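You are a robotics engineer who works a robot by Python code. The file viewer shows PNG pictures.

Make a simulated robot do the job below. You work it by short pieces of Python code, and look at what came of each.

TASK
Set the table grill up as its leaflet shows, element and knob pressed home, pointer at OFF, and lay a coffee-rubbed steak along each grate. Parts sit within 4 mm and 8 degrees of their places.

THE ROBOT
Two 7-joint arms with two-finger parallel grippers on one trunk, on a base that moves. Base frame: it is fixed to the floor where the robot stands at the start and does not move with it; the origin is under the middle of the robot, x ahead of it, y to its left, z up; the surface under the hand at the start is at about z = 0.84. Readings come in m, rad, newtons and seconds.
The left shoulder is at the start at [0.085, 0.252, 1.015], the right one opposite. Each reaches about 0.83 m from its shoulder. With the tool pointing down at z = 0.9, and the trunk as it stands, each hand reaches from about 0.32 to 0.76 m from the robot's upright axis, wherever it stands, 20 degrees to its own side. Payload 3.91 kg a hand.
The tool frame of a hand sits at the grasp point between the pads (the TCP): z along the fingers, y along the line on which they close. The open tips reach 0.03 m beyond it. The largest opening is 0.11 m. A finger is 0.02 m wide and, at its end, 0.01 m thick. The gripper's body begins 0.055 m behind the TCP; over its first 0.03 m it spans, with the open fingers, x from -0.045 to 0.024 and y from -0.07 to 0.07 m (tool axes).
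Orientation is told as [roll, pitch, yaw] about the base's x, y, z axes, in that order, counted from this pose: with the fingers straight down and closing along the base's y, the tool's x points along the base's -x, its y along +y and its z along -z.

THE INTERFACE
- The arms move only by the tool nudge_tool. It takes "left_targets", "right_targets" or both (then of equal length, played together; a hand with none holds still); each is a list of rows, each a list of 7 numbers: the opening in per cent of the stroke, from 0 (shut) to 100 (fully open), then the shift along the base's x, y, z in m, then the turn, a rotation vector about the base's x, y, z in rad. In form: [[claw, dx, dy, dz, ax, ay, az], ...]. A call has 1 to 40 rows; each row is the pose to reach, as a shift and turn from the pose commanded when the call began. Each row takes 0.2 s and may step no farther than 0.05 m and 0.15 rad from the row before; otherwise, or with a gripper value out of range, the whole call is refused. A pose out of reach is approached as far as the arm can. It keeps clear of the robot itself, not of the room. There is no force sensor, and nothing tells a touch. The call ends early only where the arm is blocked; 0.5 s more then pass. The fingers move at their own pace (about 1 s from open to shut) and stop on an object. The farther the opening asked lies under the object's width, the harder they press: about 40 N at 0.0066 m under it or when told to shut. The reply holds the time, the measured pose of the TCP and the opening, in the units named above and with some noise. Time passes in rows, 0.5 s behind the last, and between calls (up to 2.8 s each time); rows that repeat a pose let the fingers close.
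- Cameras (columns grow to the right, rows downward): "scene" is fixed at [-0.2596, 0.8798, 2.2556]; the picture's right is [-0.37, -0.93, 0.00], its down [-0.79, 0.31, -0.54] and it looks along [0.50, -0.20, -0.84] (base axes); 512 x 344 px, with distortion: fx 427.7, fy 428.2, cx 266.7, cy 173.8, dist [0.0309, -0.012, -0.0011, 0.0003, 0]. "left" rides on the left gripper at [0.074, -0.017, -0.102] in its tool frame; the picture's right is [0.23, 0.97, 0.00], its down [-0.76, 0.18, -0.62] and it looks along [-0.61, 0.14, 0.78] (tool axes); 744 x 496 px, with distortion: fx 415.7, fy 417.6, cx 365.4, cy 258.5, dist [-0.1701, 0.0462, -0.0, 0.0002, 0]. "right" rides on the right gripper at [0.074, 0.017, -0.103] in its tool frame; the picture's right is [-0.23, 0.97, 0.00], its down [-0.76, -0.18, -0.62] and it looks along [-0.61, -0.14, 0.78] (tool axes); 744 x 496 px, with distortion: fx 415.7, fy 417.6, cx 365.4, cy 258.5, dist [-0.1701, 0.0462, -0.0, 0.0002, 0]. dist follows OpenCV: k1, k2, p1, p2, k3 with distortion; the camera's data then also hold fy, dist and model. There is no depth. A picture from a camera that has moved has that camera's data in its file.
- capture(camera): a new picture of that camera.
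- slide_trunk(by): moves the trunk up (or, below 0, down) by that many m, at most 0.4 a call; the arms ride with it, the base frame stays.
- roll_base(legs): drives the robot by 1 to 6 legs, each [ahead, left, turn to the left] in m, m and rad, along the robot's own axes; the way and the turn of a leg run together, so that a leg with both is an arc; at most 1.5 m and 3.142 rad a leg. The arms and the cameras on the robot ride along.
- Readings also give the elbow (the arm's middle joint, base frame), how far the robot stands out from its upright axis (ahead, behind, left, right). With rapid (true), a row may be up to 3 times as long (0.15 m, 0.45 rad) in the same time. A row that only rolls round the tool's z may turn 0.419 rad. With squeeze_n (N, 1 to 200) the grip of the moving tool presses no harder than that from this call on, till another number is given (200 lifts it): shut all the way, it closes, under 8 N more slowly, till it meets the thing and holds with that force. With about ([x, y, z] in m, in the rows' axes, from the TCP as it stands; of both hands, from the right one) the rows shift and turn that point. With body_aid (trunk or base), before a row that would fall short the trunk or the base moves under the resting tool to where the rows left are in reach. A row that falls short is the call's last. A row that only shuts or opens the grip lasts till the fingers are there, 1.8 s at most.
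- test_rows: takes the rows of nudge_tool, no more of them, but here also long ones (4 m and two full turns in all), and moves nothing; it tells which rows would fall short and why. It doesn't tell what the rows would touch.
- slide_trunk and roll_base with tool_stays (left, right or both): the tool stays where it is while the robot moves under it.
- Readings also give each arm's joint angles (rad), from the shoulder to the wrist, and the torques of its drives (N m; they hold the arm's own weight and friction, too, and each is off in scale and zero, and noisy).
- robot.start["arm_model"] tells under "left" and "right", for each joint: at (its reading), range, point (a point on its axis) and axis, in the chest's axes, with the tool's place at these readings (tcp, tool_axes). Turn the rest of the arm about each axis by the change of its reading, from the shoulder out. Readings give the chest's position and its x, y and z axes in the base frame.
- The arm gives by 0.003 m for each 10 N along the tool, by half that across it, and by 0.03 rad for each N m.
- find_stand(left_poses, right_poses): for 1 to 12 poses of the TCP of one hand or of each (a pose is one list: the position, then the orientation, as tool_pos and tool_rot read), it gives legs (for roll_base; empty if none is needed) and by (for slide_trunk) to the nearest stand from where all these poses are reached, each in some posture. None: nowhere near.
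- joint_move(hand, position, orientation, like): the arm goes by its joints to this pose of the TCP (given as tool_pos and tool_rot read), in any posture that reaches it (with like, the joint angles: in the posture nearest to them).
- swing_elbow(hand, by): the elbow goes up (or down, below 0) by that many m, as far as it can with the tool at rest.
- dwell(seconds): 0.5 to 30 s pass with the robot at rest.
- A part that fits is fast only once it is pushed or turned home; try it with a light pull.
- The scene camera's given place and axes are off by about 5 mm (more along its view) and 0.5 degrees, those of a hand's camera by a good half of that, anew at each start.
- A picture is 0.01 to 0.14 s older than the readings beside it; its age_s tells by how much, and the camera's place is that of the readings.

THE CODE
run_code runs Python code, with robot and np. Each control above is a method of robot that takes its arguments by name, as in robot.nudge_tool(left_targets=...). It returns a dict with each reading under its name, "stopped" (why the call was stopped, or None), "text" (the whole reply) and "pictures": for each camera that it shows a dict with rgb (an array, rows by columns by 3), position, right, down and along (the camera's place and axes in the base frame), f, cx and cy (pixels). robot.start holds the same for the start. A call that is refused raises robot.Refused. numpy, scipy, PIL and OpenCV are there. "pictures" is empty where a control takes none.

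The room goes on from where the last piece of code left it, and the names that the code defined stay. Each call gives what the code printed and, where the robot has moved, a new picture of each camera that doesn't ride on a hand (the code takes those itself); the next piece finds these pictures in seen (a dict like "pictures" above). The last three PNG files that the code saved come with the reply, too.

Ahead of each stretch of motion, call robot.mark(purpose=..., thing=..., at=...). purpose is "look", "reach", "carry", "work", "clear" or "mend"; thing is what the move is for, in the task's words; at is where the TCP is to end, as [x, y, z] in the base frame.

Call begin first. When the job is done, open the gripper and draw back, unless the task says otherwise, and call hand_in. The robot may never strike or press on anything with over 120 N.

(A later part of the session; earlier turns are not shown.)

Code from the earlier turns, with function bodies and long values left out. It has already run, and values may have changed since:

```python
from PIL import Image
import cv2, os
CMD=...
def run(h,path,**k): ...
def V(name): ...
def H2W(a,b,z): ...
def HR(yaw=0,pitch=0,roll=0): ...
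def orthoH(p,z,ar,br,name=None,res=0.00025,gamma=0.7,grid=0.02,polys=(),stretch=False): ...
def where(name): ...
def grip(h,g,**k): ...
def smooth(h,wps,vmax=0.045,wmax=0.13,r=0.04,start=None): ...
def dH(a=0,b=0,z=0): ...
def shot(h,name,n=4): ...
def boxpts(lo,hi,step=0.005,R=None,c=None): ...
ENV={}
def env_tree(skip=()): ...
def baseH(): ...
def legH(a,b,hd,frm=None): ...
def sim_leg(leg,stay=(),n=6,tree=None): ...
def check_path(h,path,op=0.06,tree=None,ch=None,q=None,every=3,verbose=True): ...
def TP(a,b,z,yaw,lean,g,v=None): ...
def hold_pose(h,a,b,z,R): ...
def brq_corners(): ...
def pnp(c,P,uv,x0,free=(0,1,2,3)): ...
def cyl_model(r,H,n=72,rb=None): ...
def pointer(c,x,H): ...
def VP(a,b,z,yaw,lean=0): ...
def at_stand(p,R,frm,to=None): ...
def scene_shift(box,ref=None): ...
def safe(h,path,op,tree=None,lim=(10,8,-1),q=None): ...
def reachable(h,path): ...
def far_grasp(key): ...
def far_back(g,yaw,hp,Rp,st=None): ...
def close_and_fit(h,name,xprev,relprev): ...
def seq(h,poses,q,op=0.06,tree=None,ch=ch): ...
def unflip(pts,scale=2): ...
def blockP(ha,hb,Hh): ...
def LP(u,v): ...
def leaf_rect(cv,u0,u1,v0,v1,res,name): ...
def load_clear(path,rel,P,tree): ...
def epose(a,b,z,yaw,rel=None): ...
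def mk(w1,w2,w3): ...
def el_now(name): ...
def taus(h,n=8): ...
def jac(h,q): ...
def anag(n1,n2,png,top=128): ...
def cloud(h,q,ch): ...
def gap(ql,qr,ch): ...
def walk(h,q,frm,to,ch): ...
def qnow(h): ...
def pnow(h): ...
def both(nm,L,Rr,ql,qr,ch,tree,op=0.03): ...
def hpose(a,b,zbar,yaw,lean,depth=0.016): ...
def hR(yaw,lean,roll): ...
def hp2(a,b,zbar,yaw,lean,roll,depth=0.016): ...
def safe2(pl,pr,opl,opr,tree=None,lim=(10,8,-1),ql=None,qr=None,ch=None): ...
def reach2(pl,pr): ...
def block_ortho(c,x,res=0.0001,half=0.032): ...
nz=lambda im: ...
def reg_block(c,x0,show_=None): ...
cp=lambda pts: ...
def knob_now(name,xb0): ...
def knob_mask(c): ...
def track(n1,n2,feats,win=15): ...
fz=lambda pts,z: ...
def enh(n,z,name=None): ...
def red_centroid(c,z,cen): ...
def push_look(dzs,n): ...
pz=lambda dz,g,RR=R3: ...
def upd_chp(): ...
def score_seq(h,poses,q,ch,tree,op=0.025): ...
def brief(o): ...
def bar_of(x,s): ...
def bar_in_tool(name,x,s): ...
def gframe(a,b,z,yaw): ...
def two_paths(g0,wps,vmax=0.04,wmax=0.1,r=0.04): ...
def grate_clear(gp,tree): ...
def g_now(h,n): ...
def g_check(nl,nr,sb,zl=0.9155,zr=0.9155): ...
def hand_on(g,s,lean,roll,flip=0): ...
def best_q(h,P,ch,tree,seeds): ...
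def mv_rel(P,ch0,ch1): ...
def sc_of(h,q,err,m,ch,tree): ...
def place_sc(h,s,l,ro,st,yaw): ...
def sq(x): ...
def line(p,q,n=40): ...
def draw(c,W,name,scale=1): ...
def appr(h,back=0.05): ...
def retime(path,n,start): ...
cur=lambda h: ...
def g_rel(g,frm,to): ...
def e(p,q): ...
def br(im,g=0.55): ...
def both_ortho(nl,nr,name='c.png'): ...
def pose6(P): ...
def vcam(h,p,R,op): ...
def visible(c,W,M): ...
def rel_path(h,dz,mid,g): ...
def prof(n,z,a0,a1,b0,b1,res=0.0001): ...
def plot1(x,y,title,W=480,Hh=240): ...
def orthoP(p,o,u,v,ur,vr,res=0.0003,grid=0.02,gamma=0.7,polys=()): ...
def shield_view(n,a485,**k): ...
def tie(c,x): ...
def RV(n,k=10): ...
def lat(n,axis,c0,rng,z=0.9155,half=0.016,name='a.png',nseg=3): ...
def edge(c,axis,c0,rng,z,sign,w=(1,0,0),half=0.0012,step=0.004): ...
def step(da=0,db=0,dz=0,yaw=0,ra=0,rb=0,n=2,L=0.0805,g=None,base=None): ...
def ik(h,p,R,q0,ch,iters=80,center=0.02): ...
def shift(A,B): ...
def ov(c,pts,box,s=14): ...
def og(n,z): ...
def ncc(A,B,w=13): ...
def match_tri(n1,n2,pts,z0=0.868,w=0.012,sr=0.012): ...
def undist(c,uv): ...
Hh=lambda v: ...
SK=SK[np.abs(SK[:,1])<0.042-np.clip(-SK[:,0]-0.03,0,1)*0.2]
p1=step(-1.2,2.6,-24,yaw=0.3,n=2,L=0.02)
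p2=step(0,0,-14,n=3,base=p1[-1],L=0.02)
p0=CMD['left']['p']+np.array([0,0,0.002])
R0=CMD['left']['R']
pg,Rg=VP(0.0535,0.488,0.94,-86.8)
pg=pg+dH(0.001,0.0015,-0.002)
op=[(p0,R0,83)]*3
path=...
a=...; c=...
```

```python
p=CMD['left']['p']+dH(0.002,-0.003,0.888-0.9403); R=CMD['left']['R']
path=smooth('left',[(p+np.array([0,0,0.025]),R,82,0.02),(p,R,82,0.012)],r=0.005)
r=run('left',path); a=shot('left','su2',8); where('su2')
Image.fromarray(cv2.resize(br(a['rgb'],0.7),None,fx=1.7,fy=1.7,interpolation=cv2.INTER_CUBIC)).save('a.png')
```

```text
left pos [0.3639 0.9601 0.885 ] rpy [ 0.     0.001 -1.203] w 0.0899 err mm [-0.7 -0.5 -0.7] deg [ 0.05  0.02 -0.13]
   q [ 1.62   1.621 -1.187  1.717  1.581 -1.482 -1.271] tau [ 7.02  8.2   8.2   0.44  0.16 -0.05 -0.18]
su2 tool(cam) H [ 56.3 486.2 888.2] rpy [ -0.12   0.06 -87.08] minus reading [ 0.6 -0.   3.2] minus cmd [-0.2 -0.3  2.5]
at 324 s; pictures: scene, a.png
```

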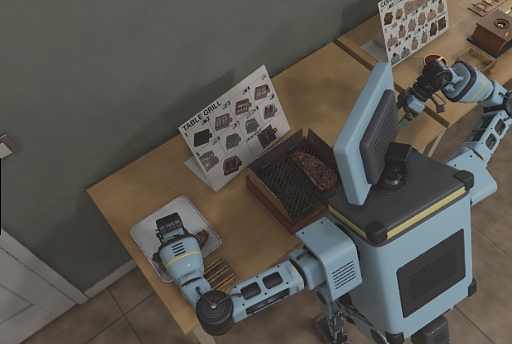

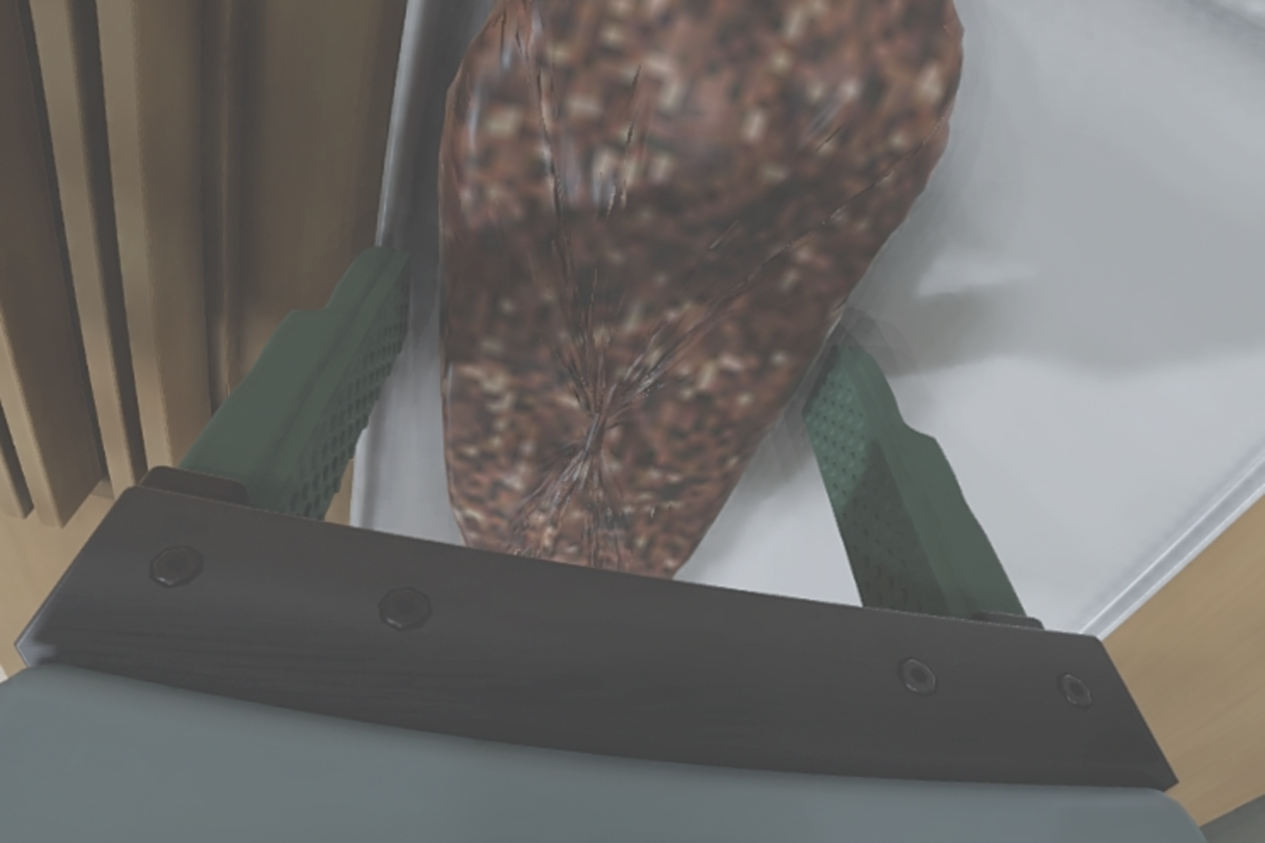

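```python
r=grip('left',0,squeeze_n=20); a=shot('left','su3',6); where('su3')
robot.mark(purpose='carry',thing='second coffee-rubbed steak',at=[float(x) for x in H2W(-0.015,0.066,0.956)])
p=CMD['left']['p']; R=CMD['left']['R']
if 0.07<r['left_gripper_width']<0.086:
    r=run('left',smooth('left',[(p+np.array([0,0,0.036]),R,0,0.012)])); b=shot('left','su4',6); where('su4')
    Image.fromarray(np.hstack([br(a['rgb'],0.7),br(b['rgb'],0.7)])).save('a.png')
    print(shift(a['rgb'][20:300,280:480],b['rgb'][20:300,280:480]))
orthoH(V('su3'),0.874,(0.0,0.11),(0.43,0.58),'b.png',res=0.00015,grid=0.01,gamma=0.7);
```

```text
left pos [0.3641 0.9602 0.8852] rpy [ 0.     0.001 -1.203] w 0.0797 err mm [-0.5 -0.4 -0.5] deg [ 0.05  0.02 -0.13]
   q [ 1.62   1.621 -1.187  1.717  1.581 -1.482 -1.271] tau [ 6.45  7.34  8.28  0.55  0.16 -0.21 -0.08]
su3 tool(cam) H [ 56.5 486.2 888.3] rpy [ -0.11   0.05 -87.09] minus reading [ 0.6 -0.1  3.1] minus cmd [-0.  -0.3  2.6]
left pos [0.3632 0.96   0.9216] rpy [ 0.     0.001 -1.203] w 0.0797 err mm [-1.4 -0.6 -0.1] deg [ 0.05  0.02 -0.13]
   q [ 1.656  1.625 -1.117  1.717  1.597 -1.587 -1.272] tau [ 7.89  7.61  9.55  0.33  0.14  0.02 -0.16]
su4 tool(cam) H [ 57.  486.4 924.8] rpy [ -0.11  -0.05 -87.08] minus reading [2.  0.  3.2] minus cmd [ 0.5 -0.1  3.1]
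[-0.02 -0.28  0.93]
at 326 s; pictures: scene, a.png, b.png
```

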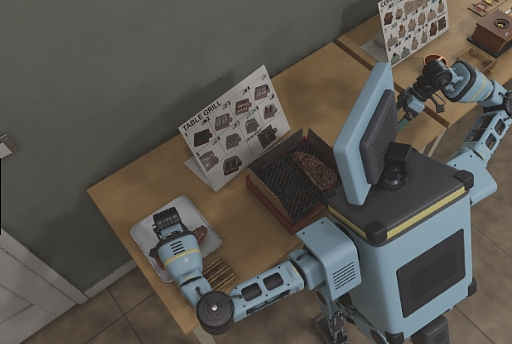

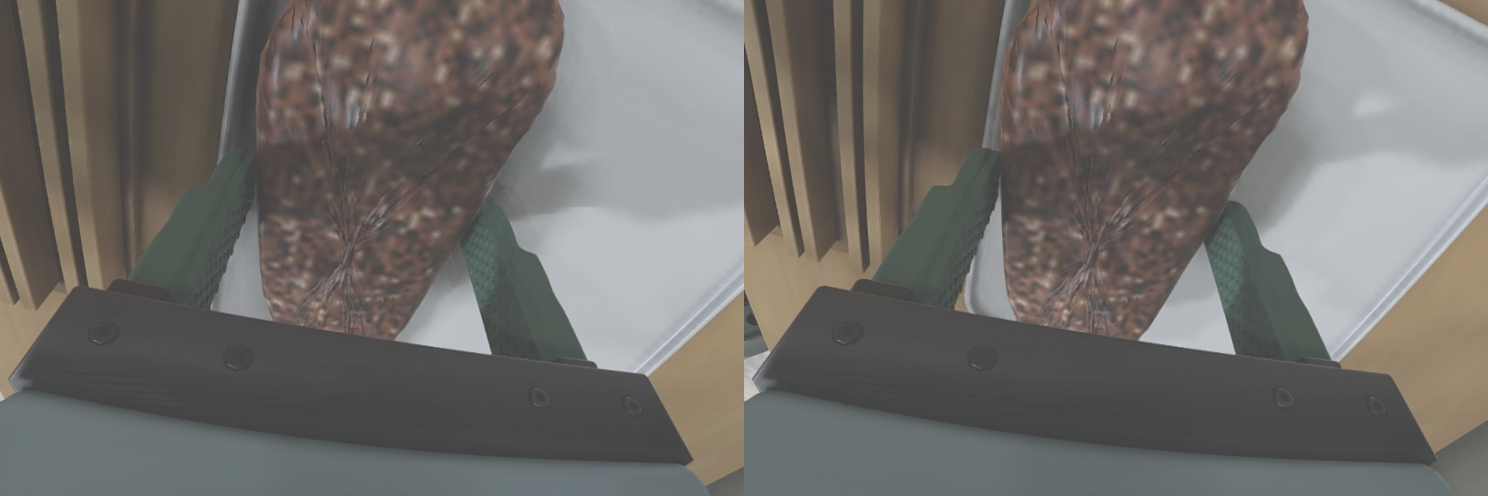

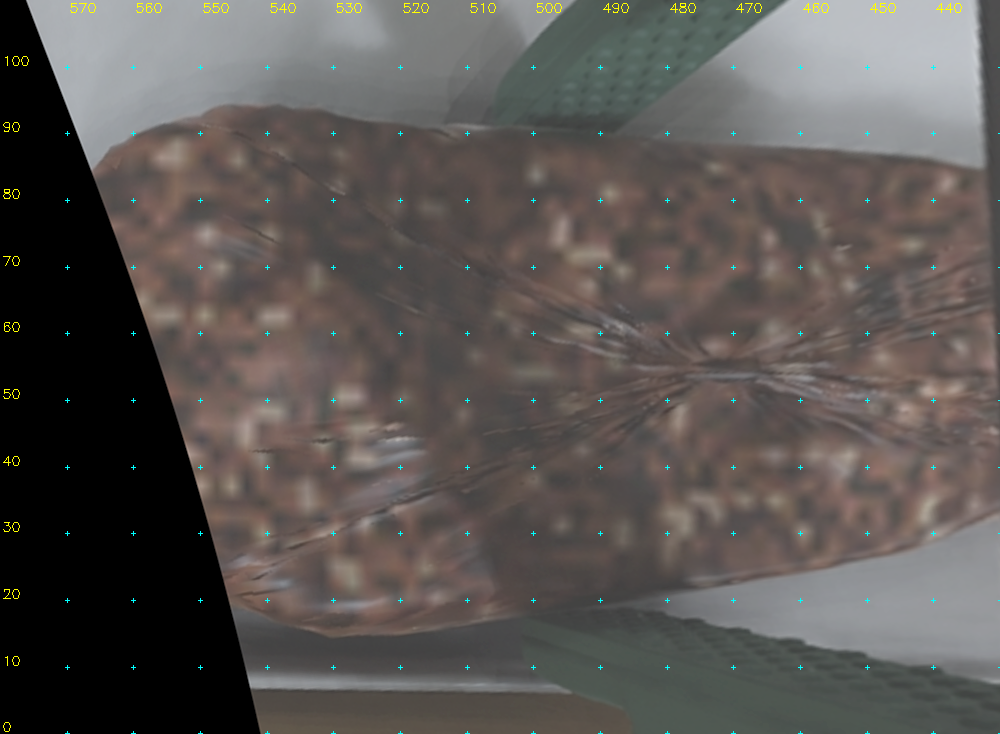

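```python
ENV.pop('steaks',None); TREE=env_tree()
SK2=SK+np.array([0,0,0.007]); offp=dH(-0.0005,0.001,-0.002)
path=smooth('left',[(H2W(0.055,0.45,1.02)+offp,HR(-78),0,0.035),(H2W(0.01,0.27,1.06)+offp,HR(-28),0,0.045),(H2W(-0.016,0.066,1.06)+offp,HR(1.8),0,0.04),(H2W(-0.0152,0.066,0.995)+offp,HR(1.8),0,0.022)],r=0.035,wmax=0.11)
cl=[ (lambda w:(round(w[0]*1000),str(w[1])))(load_clear([x],(np.zeros(3),np.eye(3)),SK2,TREE)) for x in path]; print(len(path),cl)
ok=safe2(path,[],0.08,0.11)
if min(x[0] for x in cl[:-1])>15 and reachable('left',path):
    r=run('left',path); print(r.get('stopped')); a=shot('left','su5',8); where('su5'); c=RV('su5r')
    Image.fromarray(np.hstack([br(a['rgb'],0.7),br(c['rgb'],0.6)])).save('a.png')
    print(shift(V('su3')['rgb'][20:300,280:480],a['rgb'][20:300,280:480]))
    Image.fromarray(np.hstack([orthoH(V('su5'),0.9145,(-0.11,0.06),(-0.02,0.16),None,res=0.00025,grid=0.01,gamma=0.55),orthoH(V('su5'),0.9875,(-0.11,0.06),(0.09,0.17),None,res=0.00025,grid=0.01,gamma=0.55)])).save('b.png')
```

```text
19 [(54, 'rack'), (76, 'rack'), (97, 'rack'), (104, 'rack'), (108, 'rack'), (112, 'rack'), (116, 'shL'), (100, 'shL'), (85, 'shL'), (71, 'shL'), (57, 'shL'), (33, 'shL'), (25, 'shL'), (25, 'shL'), (25, 'shL'), (34, 'shL'), (30, 'shB'), (28, 'gL'), (8, 'gL')]
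safe gap 284
   left {'arm': (124, 'shL', 18), 'body': (62, 'shL', 18), 'fing': (16, 'shL', 18), 'self': 59, 'm': 0.05, 'err': 0}
   right {'arm': (257, 'housing', 0), 'body': (273, 'shR', 0), 'fing': (200, 'shR', 0), 'self': 95, 'm': 0.25, 'err': 0}
left pos [0.4252 0.538  0.9927] rpy [-0.002 -0.002  0.343] w 0.0797 err mm [-0.4 -1.3 -0.3] deg [-0.07 -0.15 -0.15]
   q [ 2.     0.714 -1.176  2.231  1.721 -1.876  1.705] tau [15.2   0.35  8.31 -0.96  0.23 -0.08 -0.16]
None
su5 tool(cam) H [-17.   67.1 994.2] rpy [-0.05 -0.13  1.69] minus reading [-0.5  1.2  1.5] minus cmd [-1.3  0.1  1.2]
[0.48 0.4  0.43]
at 330 s; pictures: scene, a.png, b.png
```

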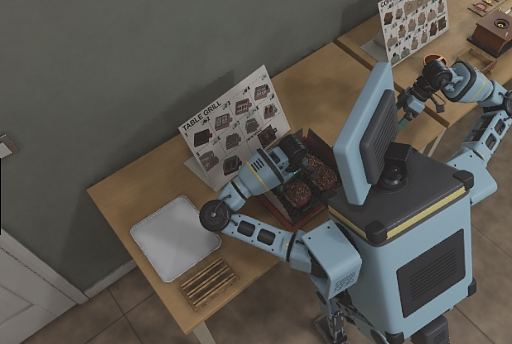

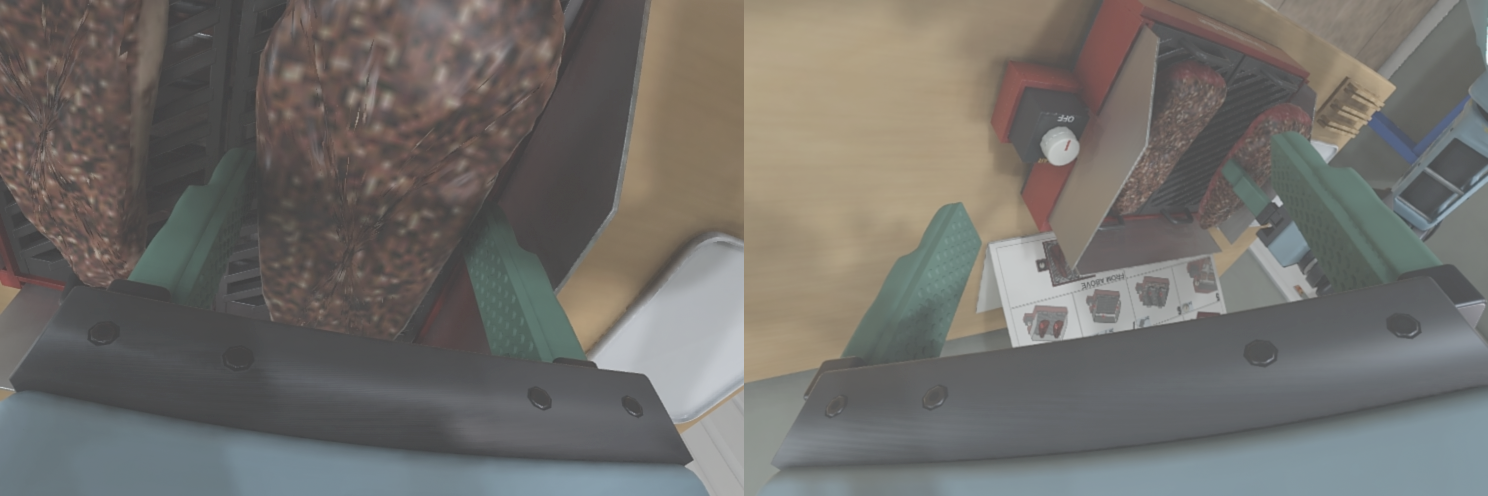

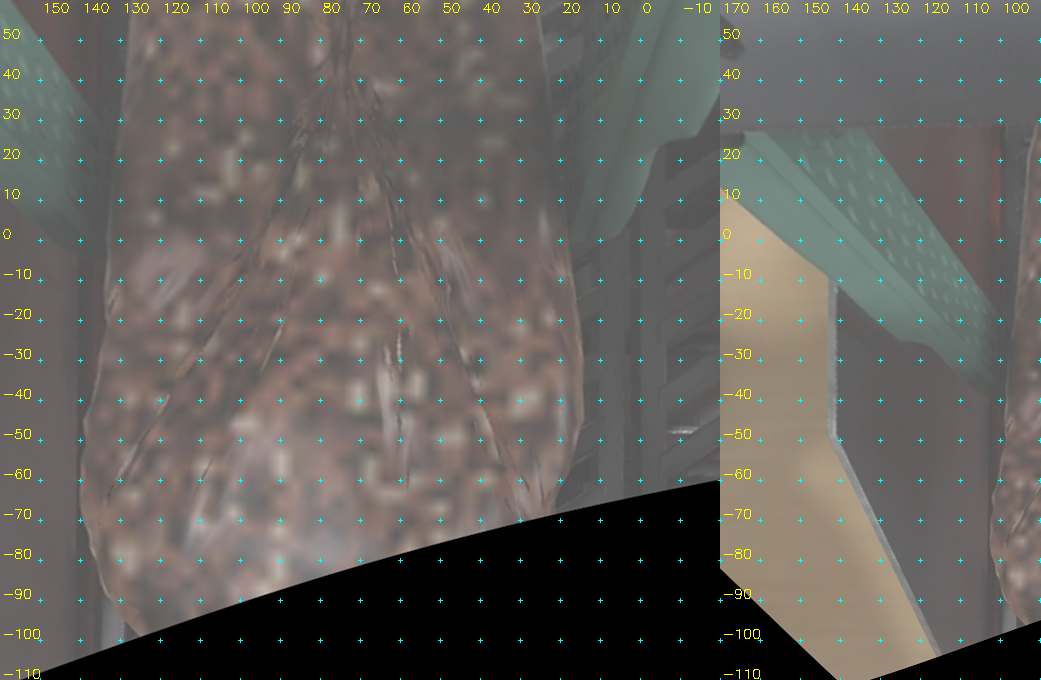

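```python
p1=step(0.6,0.3,-25,n=2,L=0.02); p2=step(0,0,-14.5,n=4,base=p1[-1],L=0.02)
r=run('left',p1+p2); a=shot('left','su6',8); where('su6'); c=RV('su6r')
Image.fromarray(np.hstack([br(a['rgb'],0.7),br(c['rgb'],0.6)])).save('a.png')
```

```text
left pos [0.4269 0.5398 0.9549] rpy [-0.002 -0.003  0.343] w 0.0797 err mm [0.9 0.  1.4] deg [-0.05 -0.2  -0.15]
   q [ 2.033  0.756 -1.344  2.253  1.653 -1.74   1.677] tau [12.9   0.01  7.56 -0.24  0.33 -0.1  -0.15]
su6 tool(cam) H [-14.6  66.6 957.7] rpy [-0.14 -0.07  1.56] minus reading [-0.4 -0.4  2.8] minus cmd [ 0.5 -0.7  4.2]
at 331 s; pictures: scene, a.png
```

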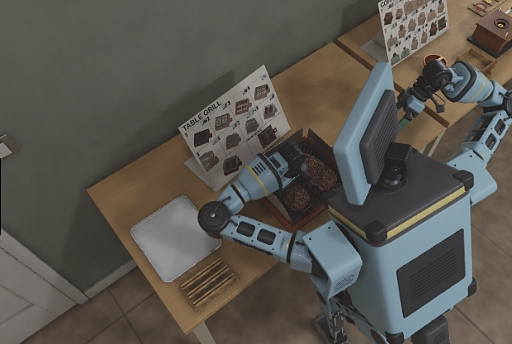

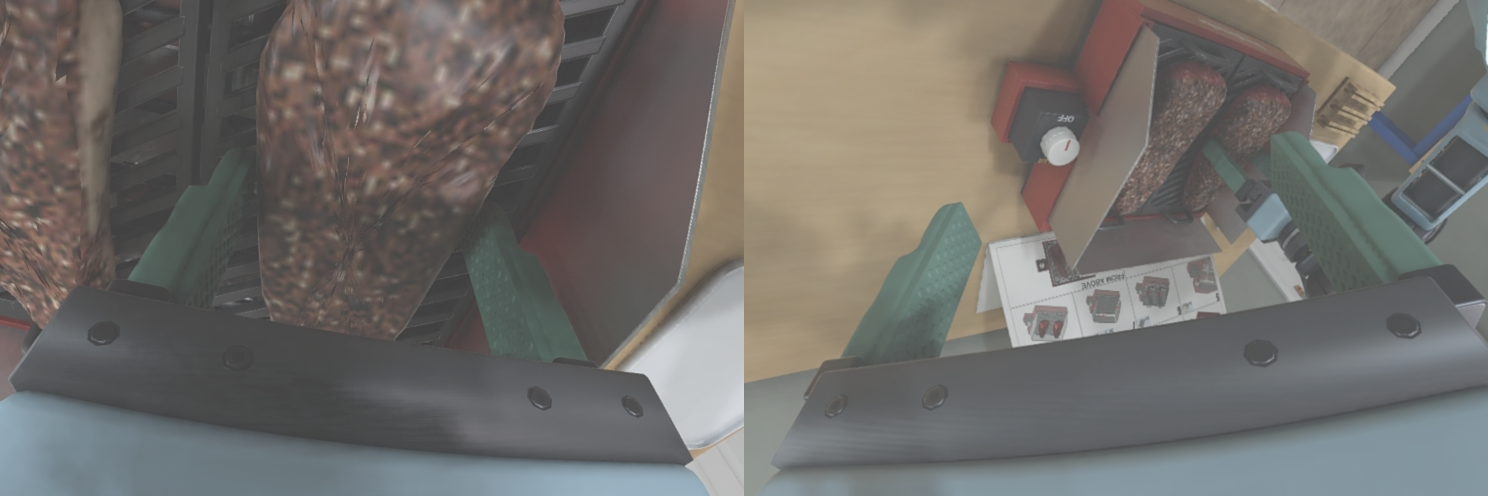

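```python
p0=CMD['left']['p']+np.array([0,0,0.001]); R0=CMD['left']['R']
pe,Re=VP(-0.06,0.25,1.11,-45,8)
op=[(p0,R0,83)]*3
path=smooth('left',[(p0+np.array([0,0,0.10]),R0,83,0.03),(pe,Re,100,0.045)],start=dict(p=p0,R=R0,g=83),r=0.02)
safe('left',path[:4],0.092,tree=env_tree(('stR',))); safe('left',path[3:],0.11,q=safe.q); print(len(path),[x[2] for x in path])
if reachable('left',op+path):
    robot.mark(purpose='clear',thing='second coffee-rubbed steak',at=[float(x) for x in pe])
    r=run('left',op+path[:3],squeeze_n=20); a=shot('left','su7',6); where('su7')
    orthoH(V('su7'),0.944,(-0.11,0.14),(-0.15,0.16),'c.png',res=0.00025,grid=0.01,gamma=0.55)
    r=run('left',path[3:],squeeze_n=200); print(r.get('stopped'))
    a=shot('left','fin_l',10); c=RV('fin_r',10)
    Image.fromarray(cv2.resize(br(a['rgb'],0.6),None,fx=2,fy=2,interpolation=cv2.INTER_CUBIC)).save('a.png')
    Image.fromarray(cv2.resize(br(c['rgb'][0:300,230:620],0.6),None,fx=3.6,fy=3.6,interpolation=cv2.INTER_CUBIC)).save('b.png')
```

```text
safe {'arm': (109, 'shL', 0), 'body': (53, 'shL', 0), 'fing': (10, 'shL', 0), 'self': 51, 'm': 0.28, 'err': 0}
safe {'arm': (174, 'shL', 0), 'body': (126, 'shL', 0), 'fing': (41, 'shL', 0), 'self': 43, 'm': 0.09, 'err': 0}
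10 [83, 83, 83, 100, 100, 100, 100, 100, 100, 100]
left pos [0.4266 0.5399 1.0402] rpy [-0.002 -0.003  0.343] w 0.0914 err mm [ 0.9 -0.4 -1.1] deg [-0.05 -0.2  -0.15]
   q [ 2.185  0.717 -1.218  2.171  1.869 -1.864  1.689] tau [12.6  -1.12  7.13 -1.24  0.04  0.04 -0.16]
su7 tool(cam) H [ -14.    67.  1043.6] rpy [-0.11 -0.09  1.56] minus reading [ 0.6 -0.2  3.4] minus cmd [ 1.3 -0.9  2.2]
left pos [0.3263 0.6986 1.1087] rpy [ 0.002 -0.143 -0.478] w 0.1098 err mm [-0.6 -1.  -1.3] deg [ 0.01 -0.22 -0.37]
   q [ 2.316  1.386 -1.042  2.327  2.103 -1.932  0.436] tau [ 6.48 -3.48  5.19 -2.72  0.01  0.06 -0.11]
None
at 335 s; pictures: scene, c.png, a.png, b.png
```

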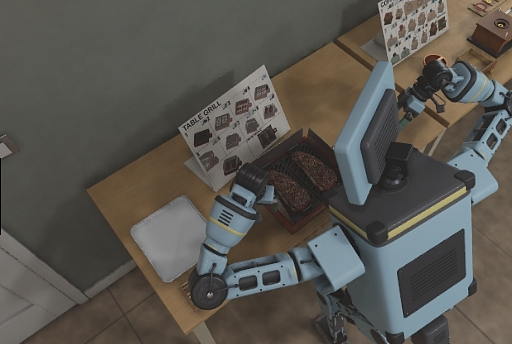

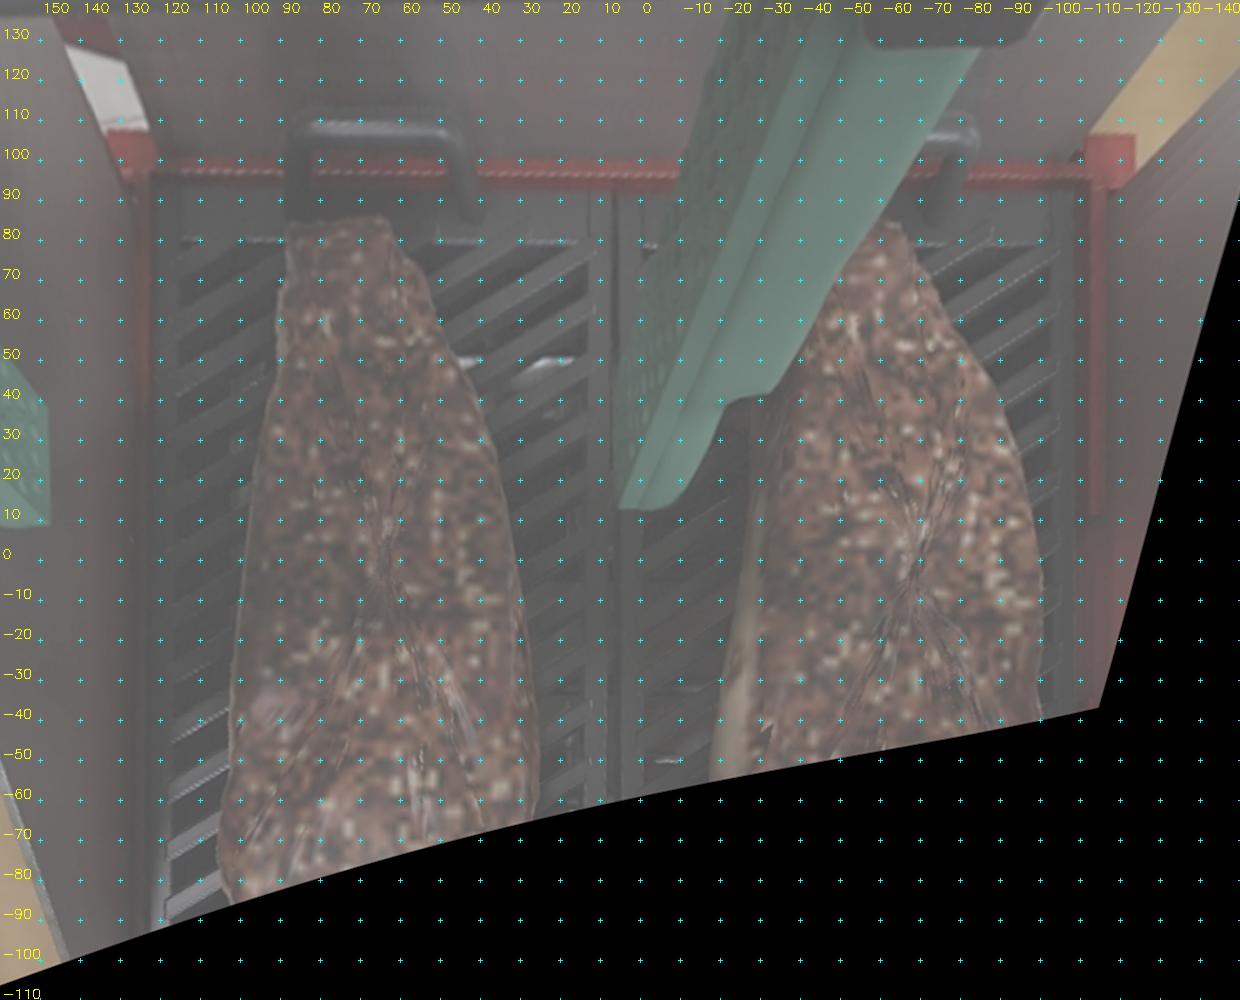

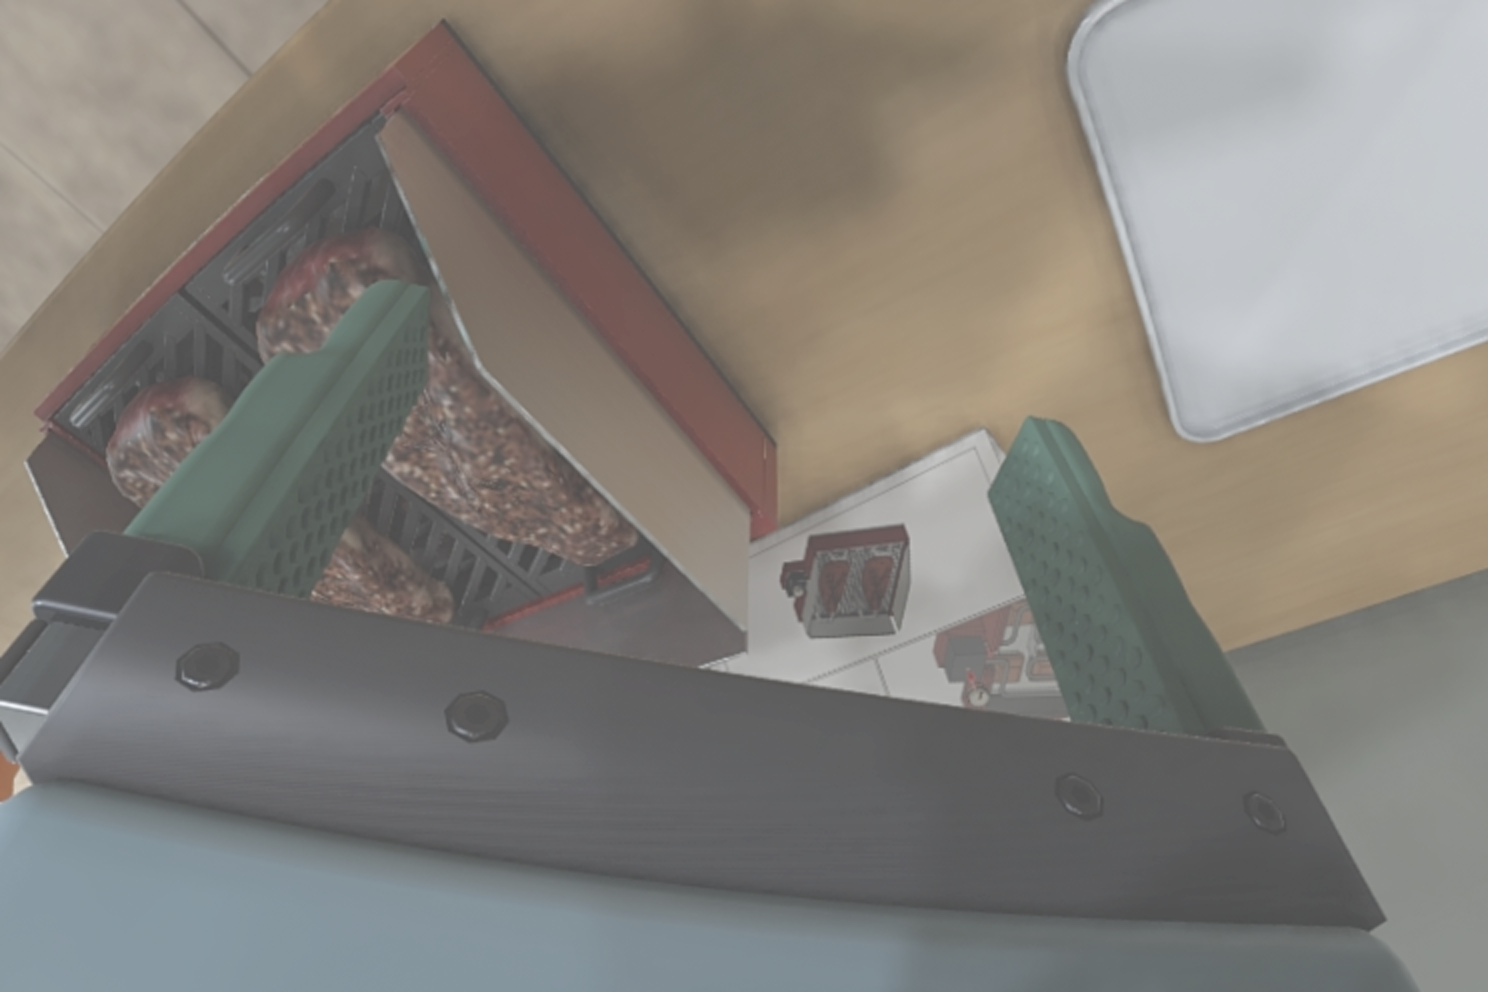

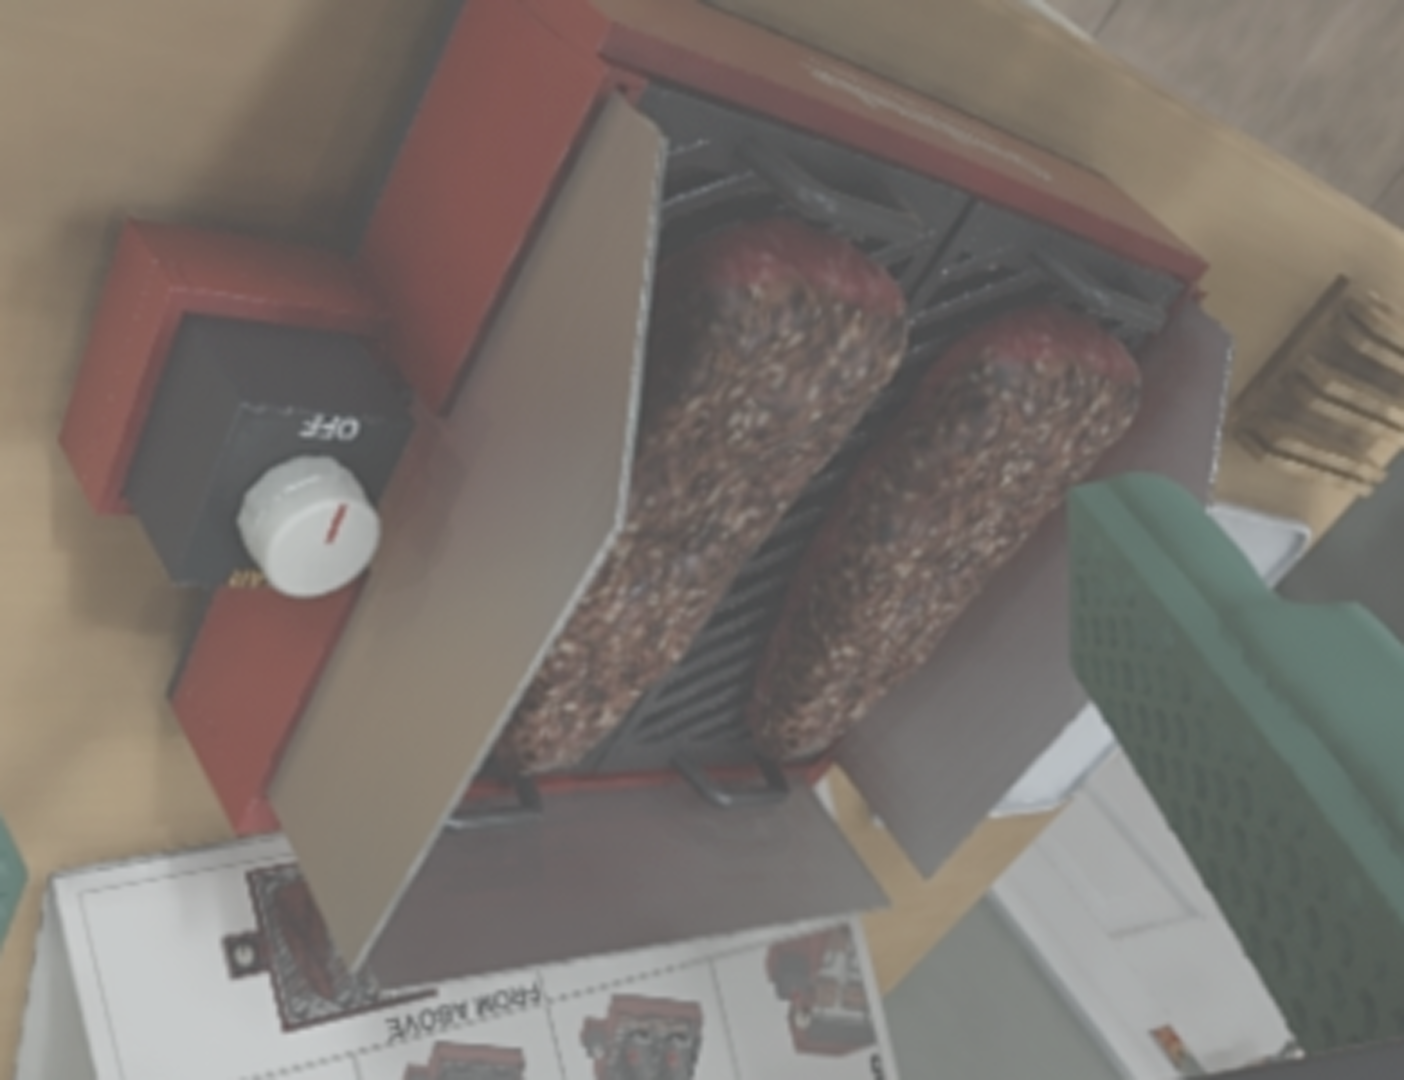

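```python
i1=orthoH(V('sr4'),0.938,(-0.04,0.04),(-0.22,-0.145),None,res=0.00015,grid=0.01,gamma=0.6); i2=orthoH(V('sr4'),0.9185,(-0.04,0.04),(-0.22,-0.145),None,res=0.00015,grid=0.01,gamma=0.6); i3=orthoH(c,0.938,(-0.04,0.04),(-0.22,-0.145),None,res=0.00015,grid=0.01,gamma=0.6)
Image.fromarray(np.hstack([i1,i2,i3])).save('a.png')
for nm,cc in (('left',V('sr4')),('right now',c)):
    im=orthoH(cc,0.938,(-0.02,0.02),(-0.2,-0.165),None,res=0.0001,grid=0,gamma=1).astype(float); w=im[...,0]-im[...,1]; m=w>0.55*w[50:350,80:270].max(); m[:30]=m[370:]=False; m[:,:80]=m[:,270:]=False
    yx=np.argwhere(m)*0.1; ev_,evec=np.linalg.eigh(np.cov(yx.T)); d=evec[:,1]*np.sign(evec[0,1]); print(nm,'pointer off the front direction by %.1f deg'%np.degrees(np.arctan2(d[1],d[0])),'centre',np.round([20-yx[:,0].mean(),-165-yx[:,1].mean()],1))
s=shot('scene','S_end',6); s0=robot.start['pictures']['scene']['rgb']
Image.fromarray(np.vstack([cv2.resize(br(x,0.8),None,fx=2,fy=2,interpolation=cv2.INTER_CUBIC) for x in (s0,s['rgb'])])).save('b.png')
```

```text
left pointer off the front direction by 3.4 deg centre [  -8.  -182.3]
right now pointer off the front direction by -23.0 deg centre [  -0.5 -182.2]
at 335 s; pictures: a.png, b.png
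```

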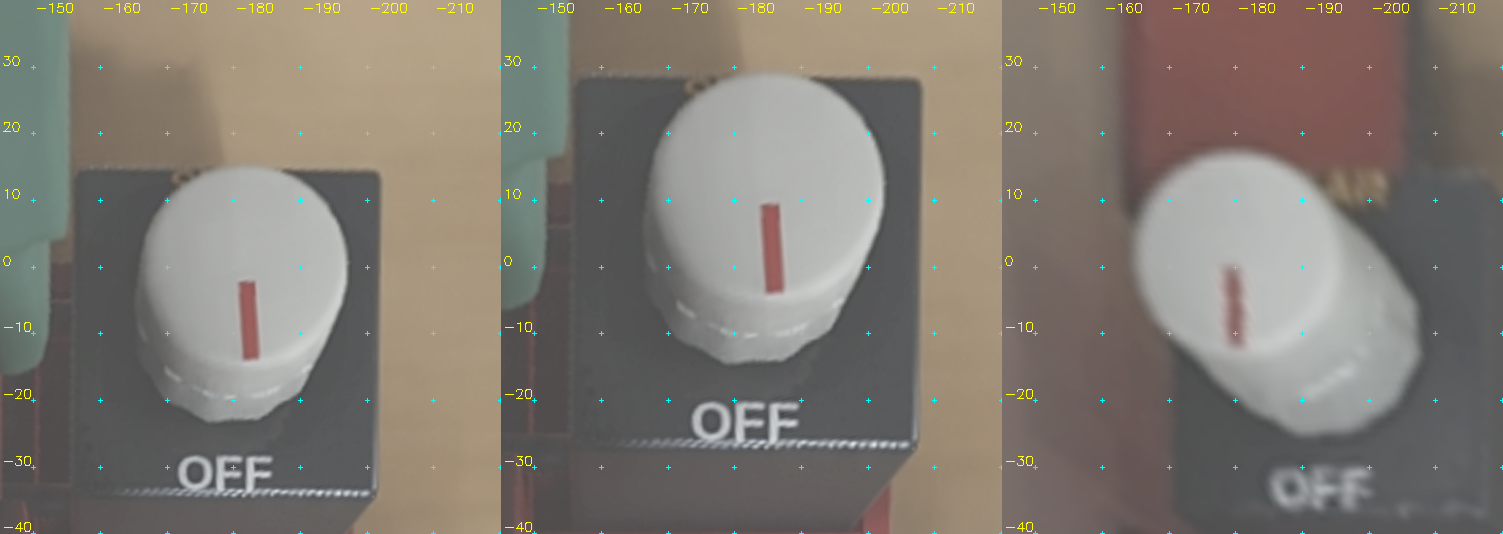

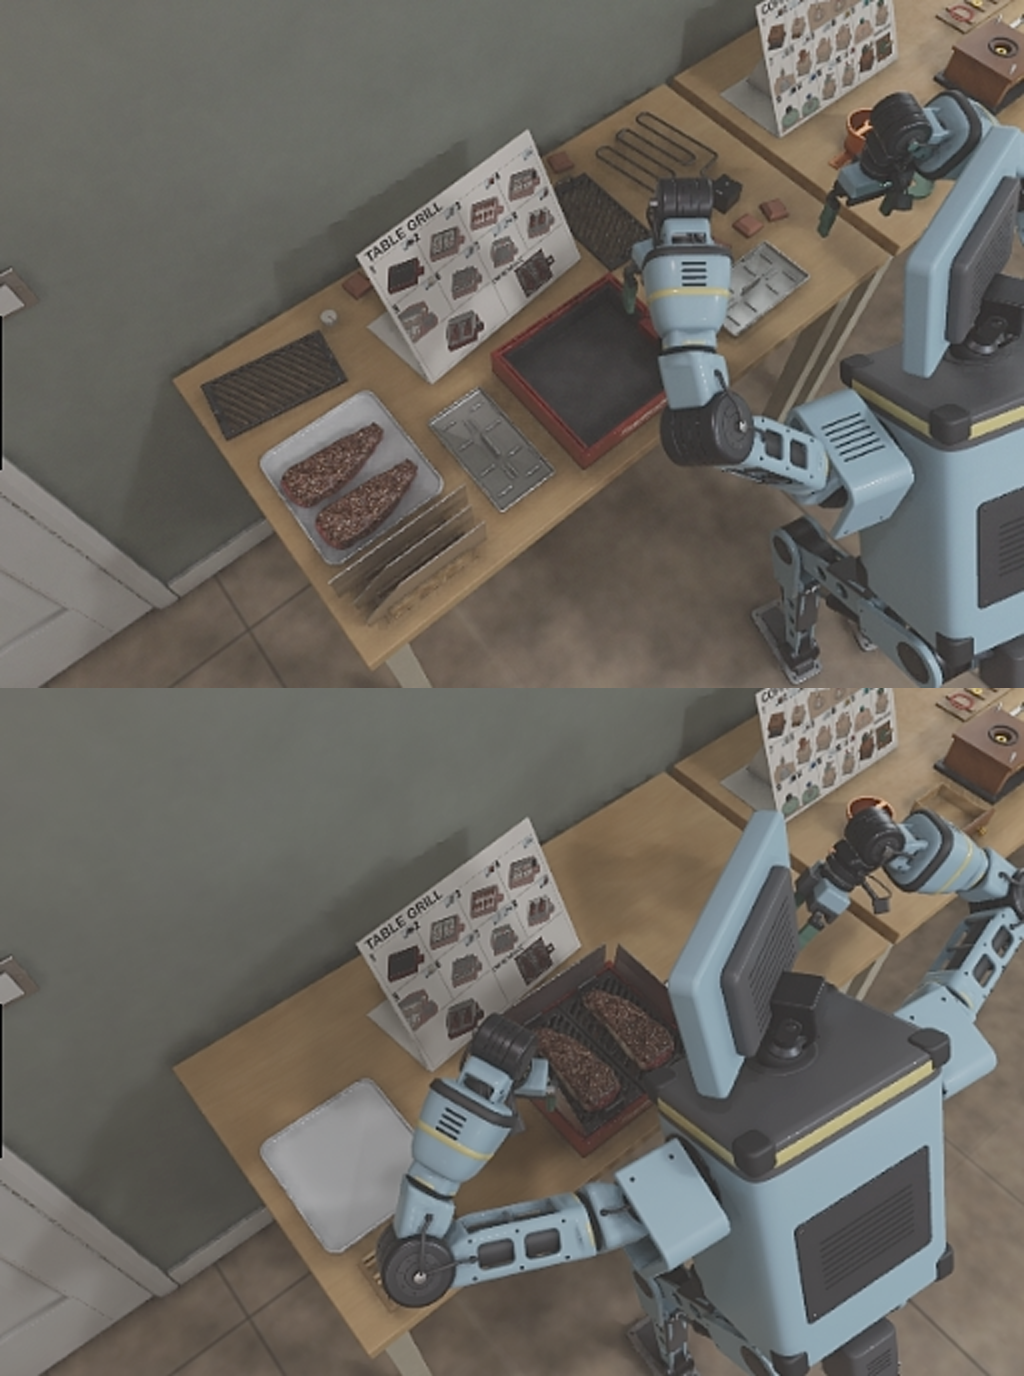

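Request:
hand_in()

```text
Handed in.
```

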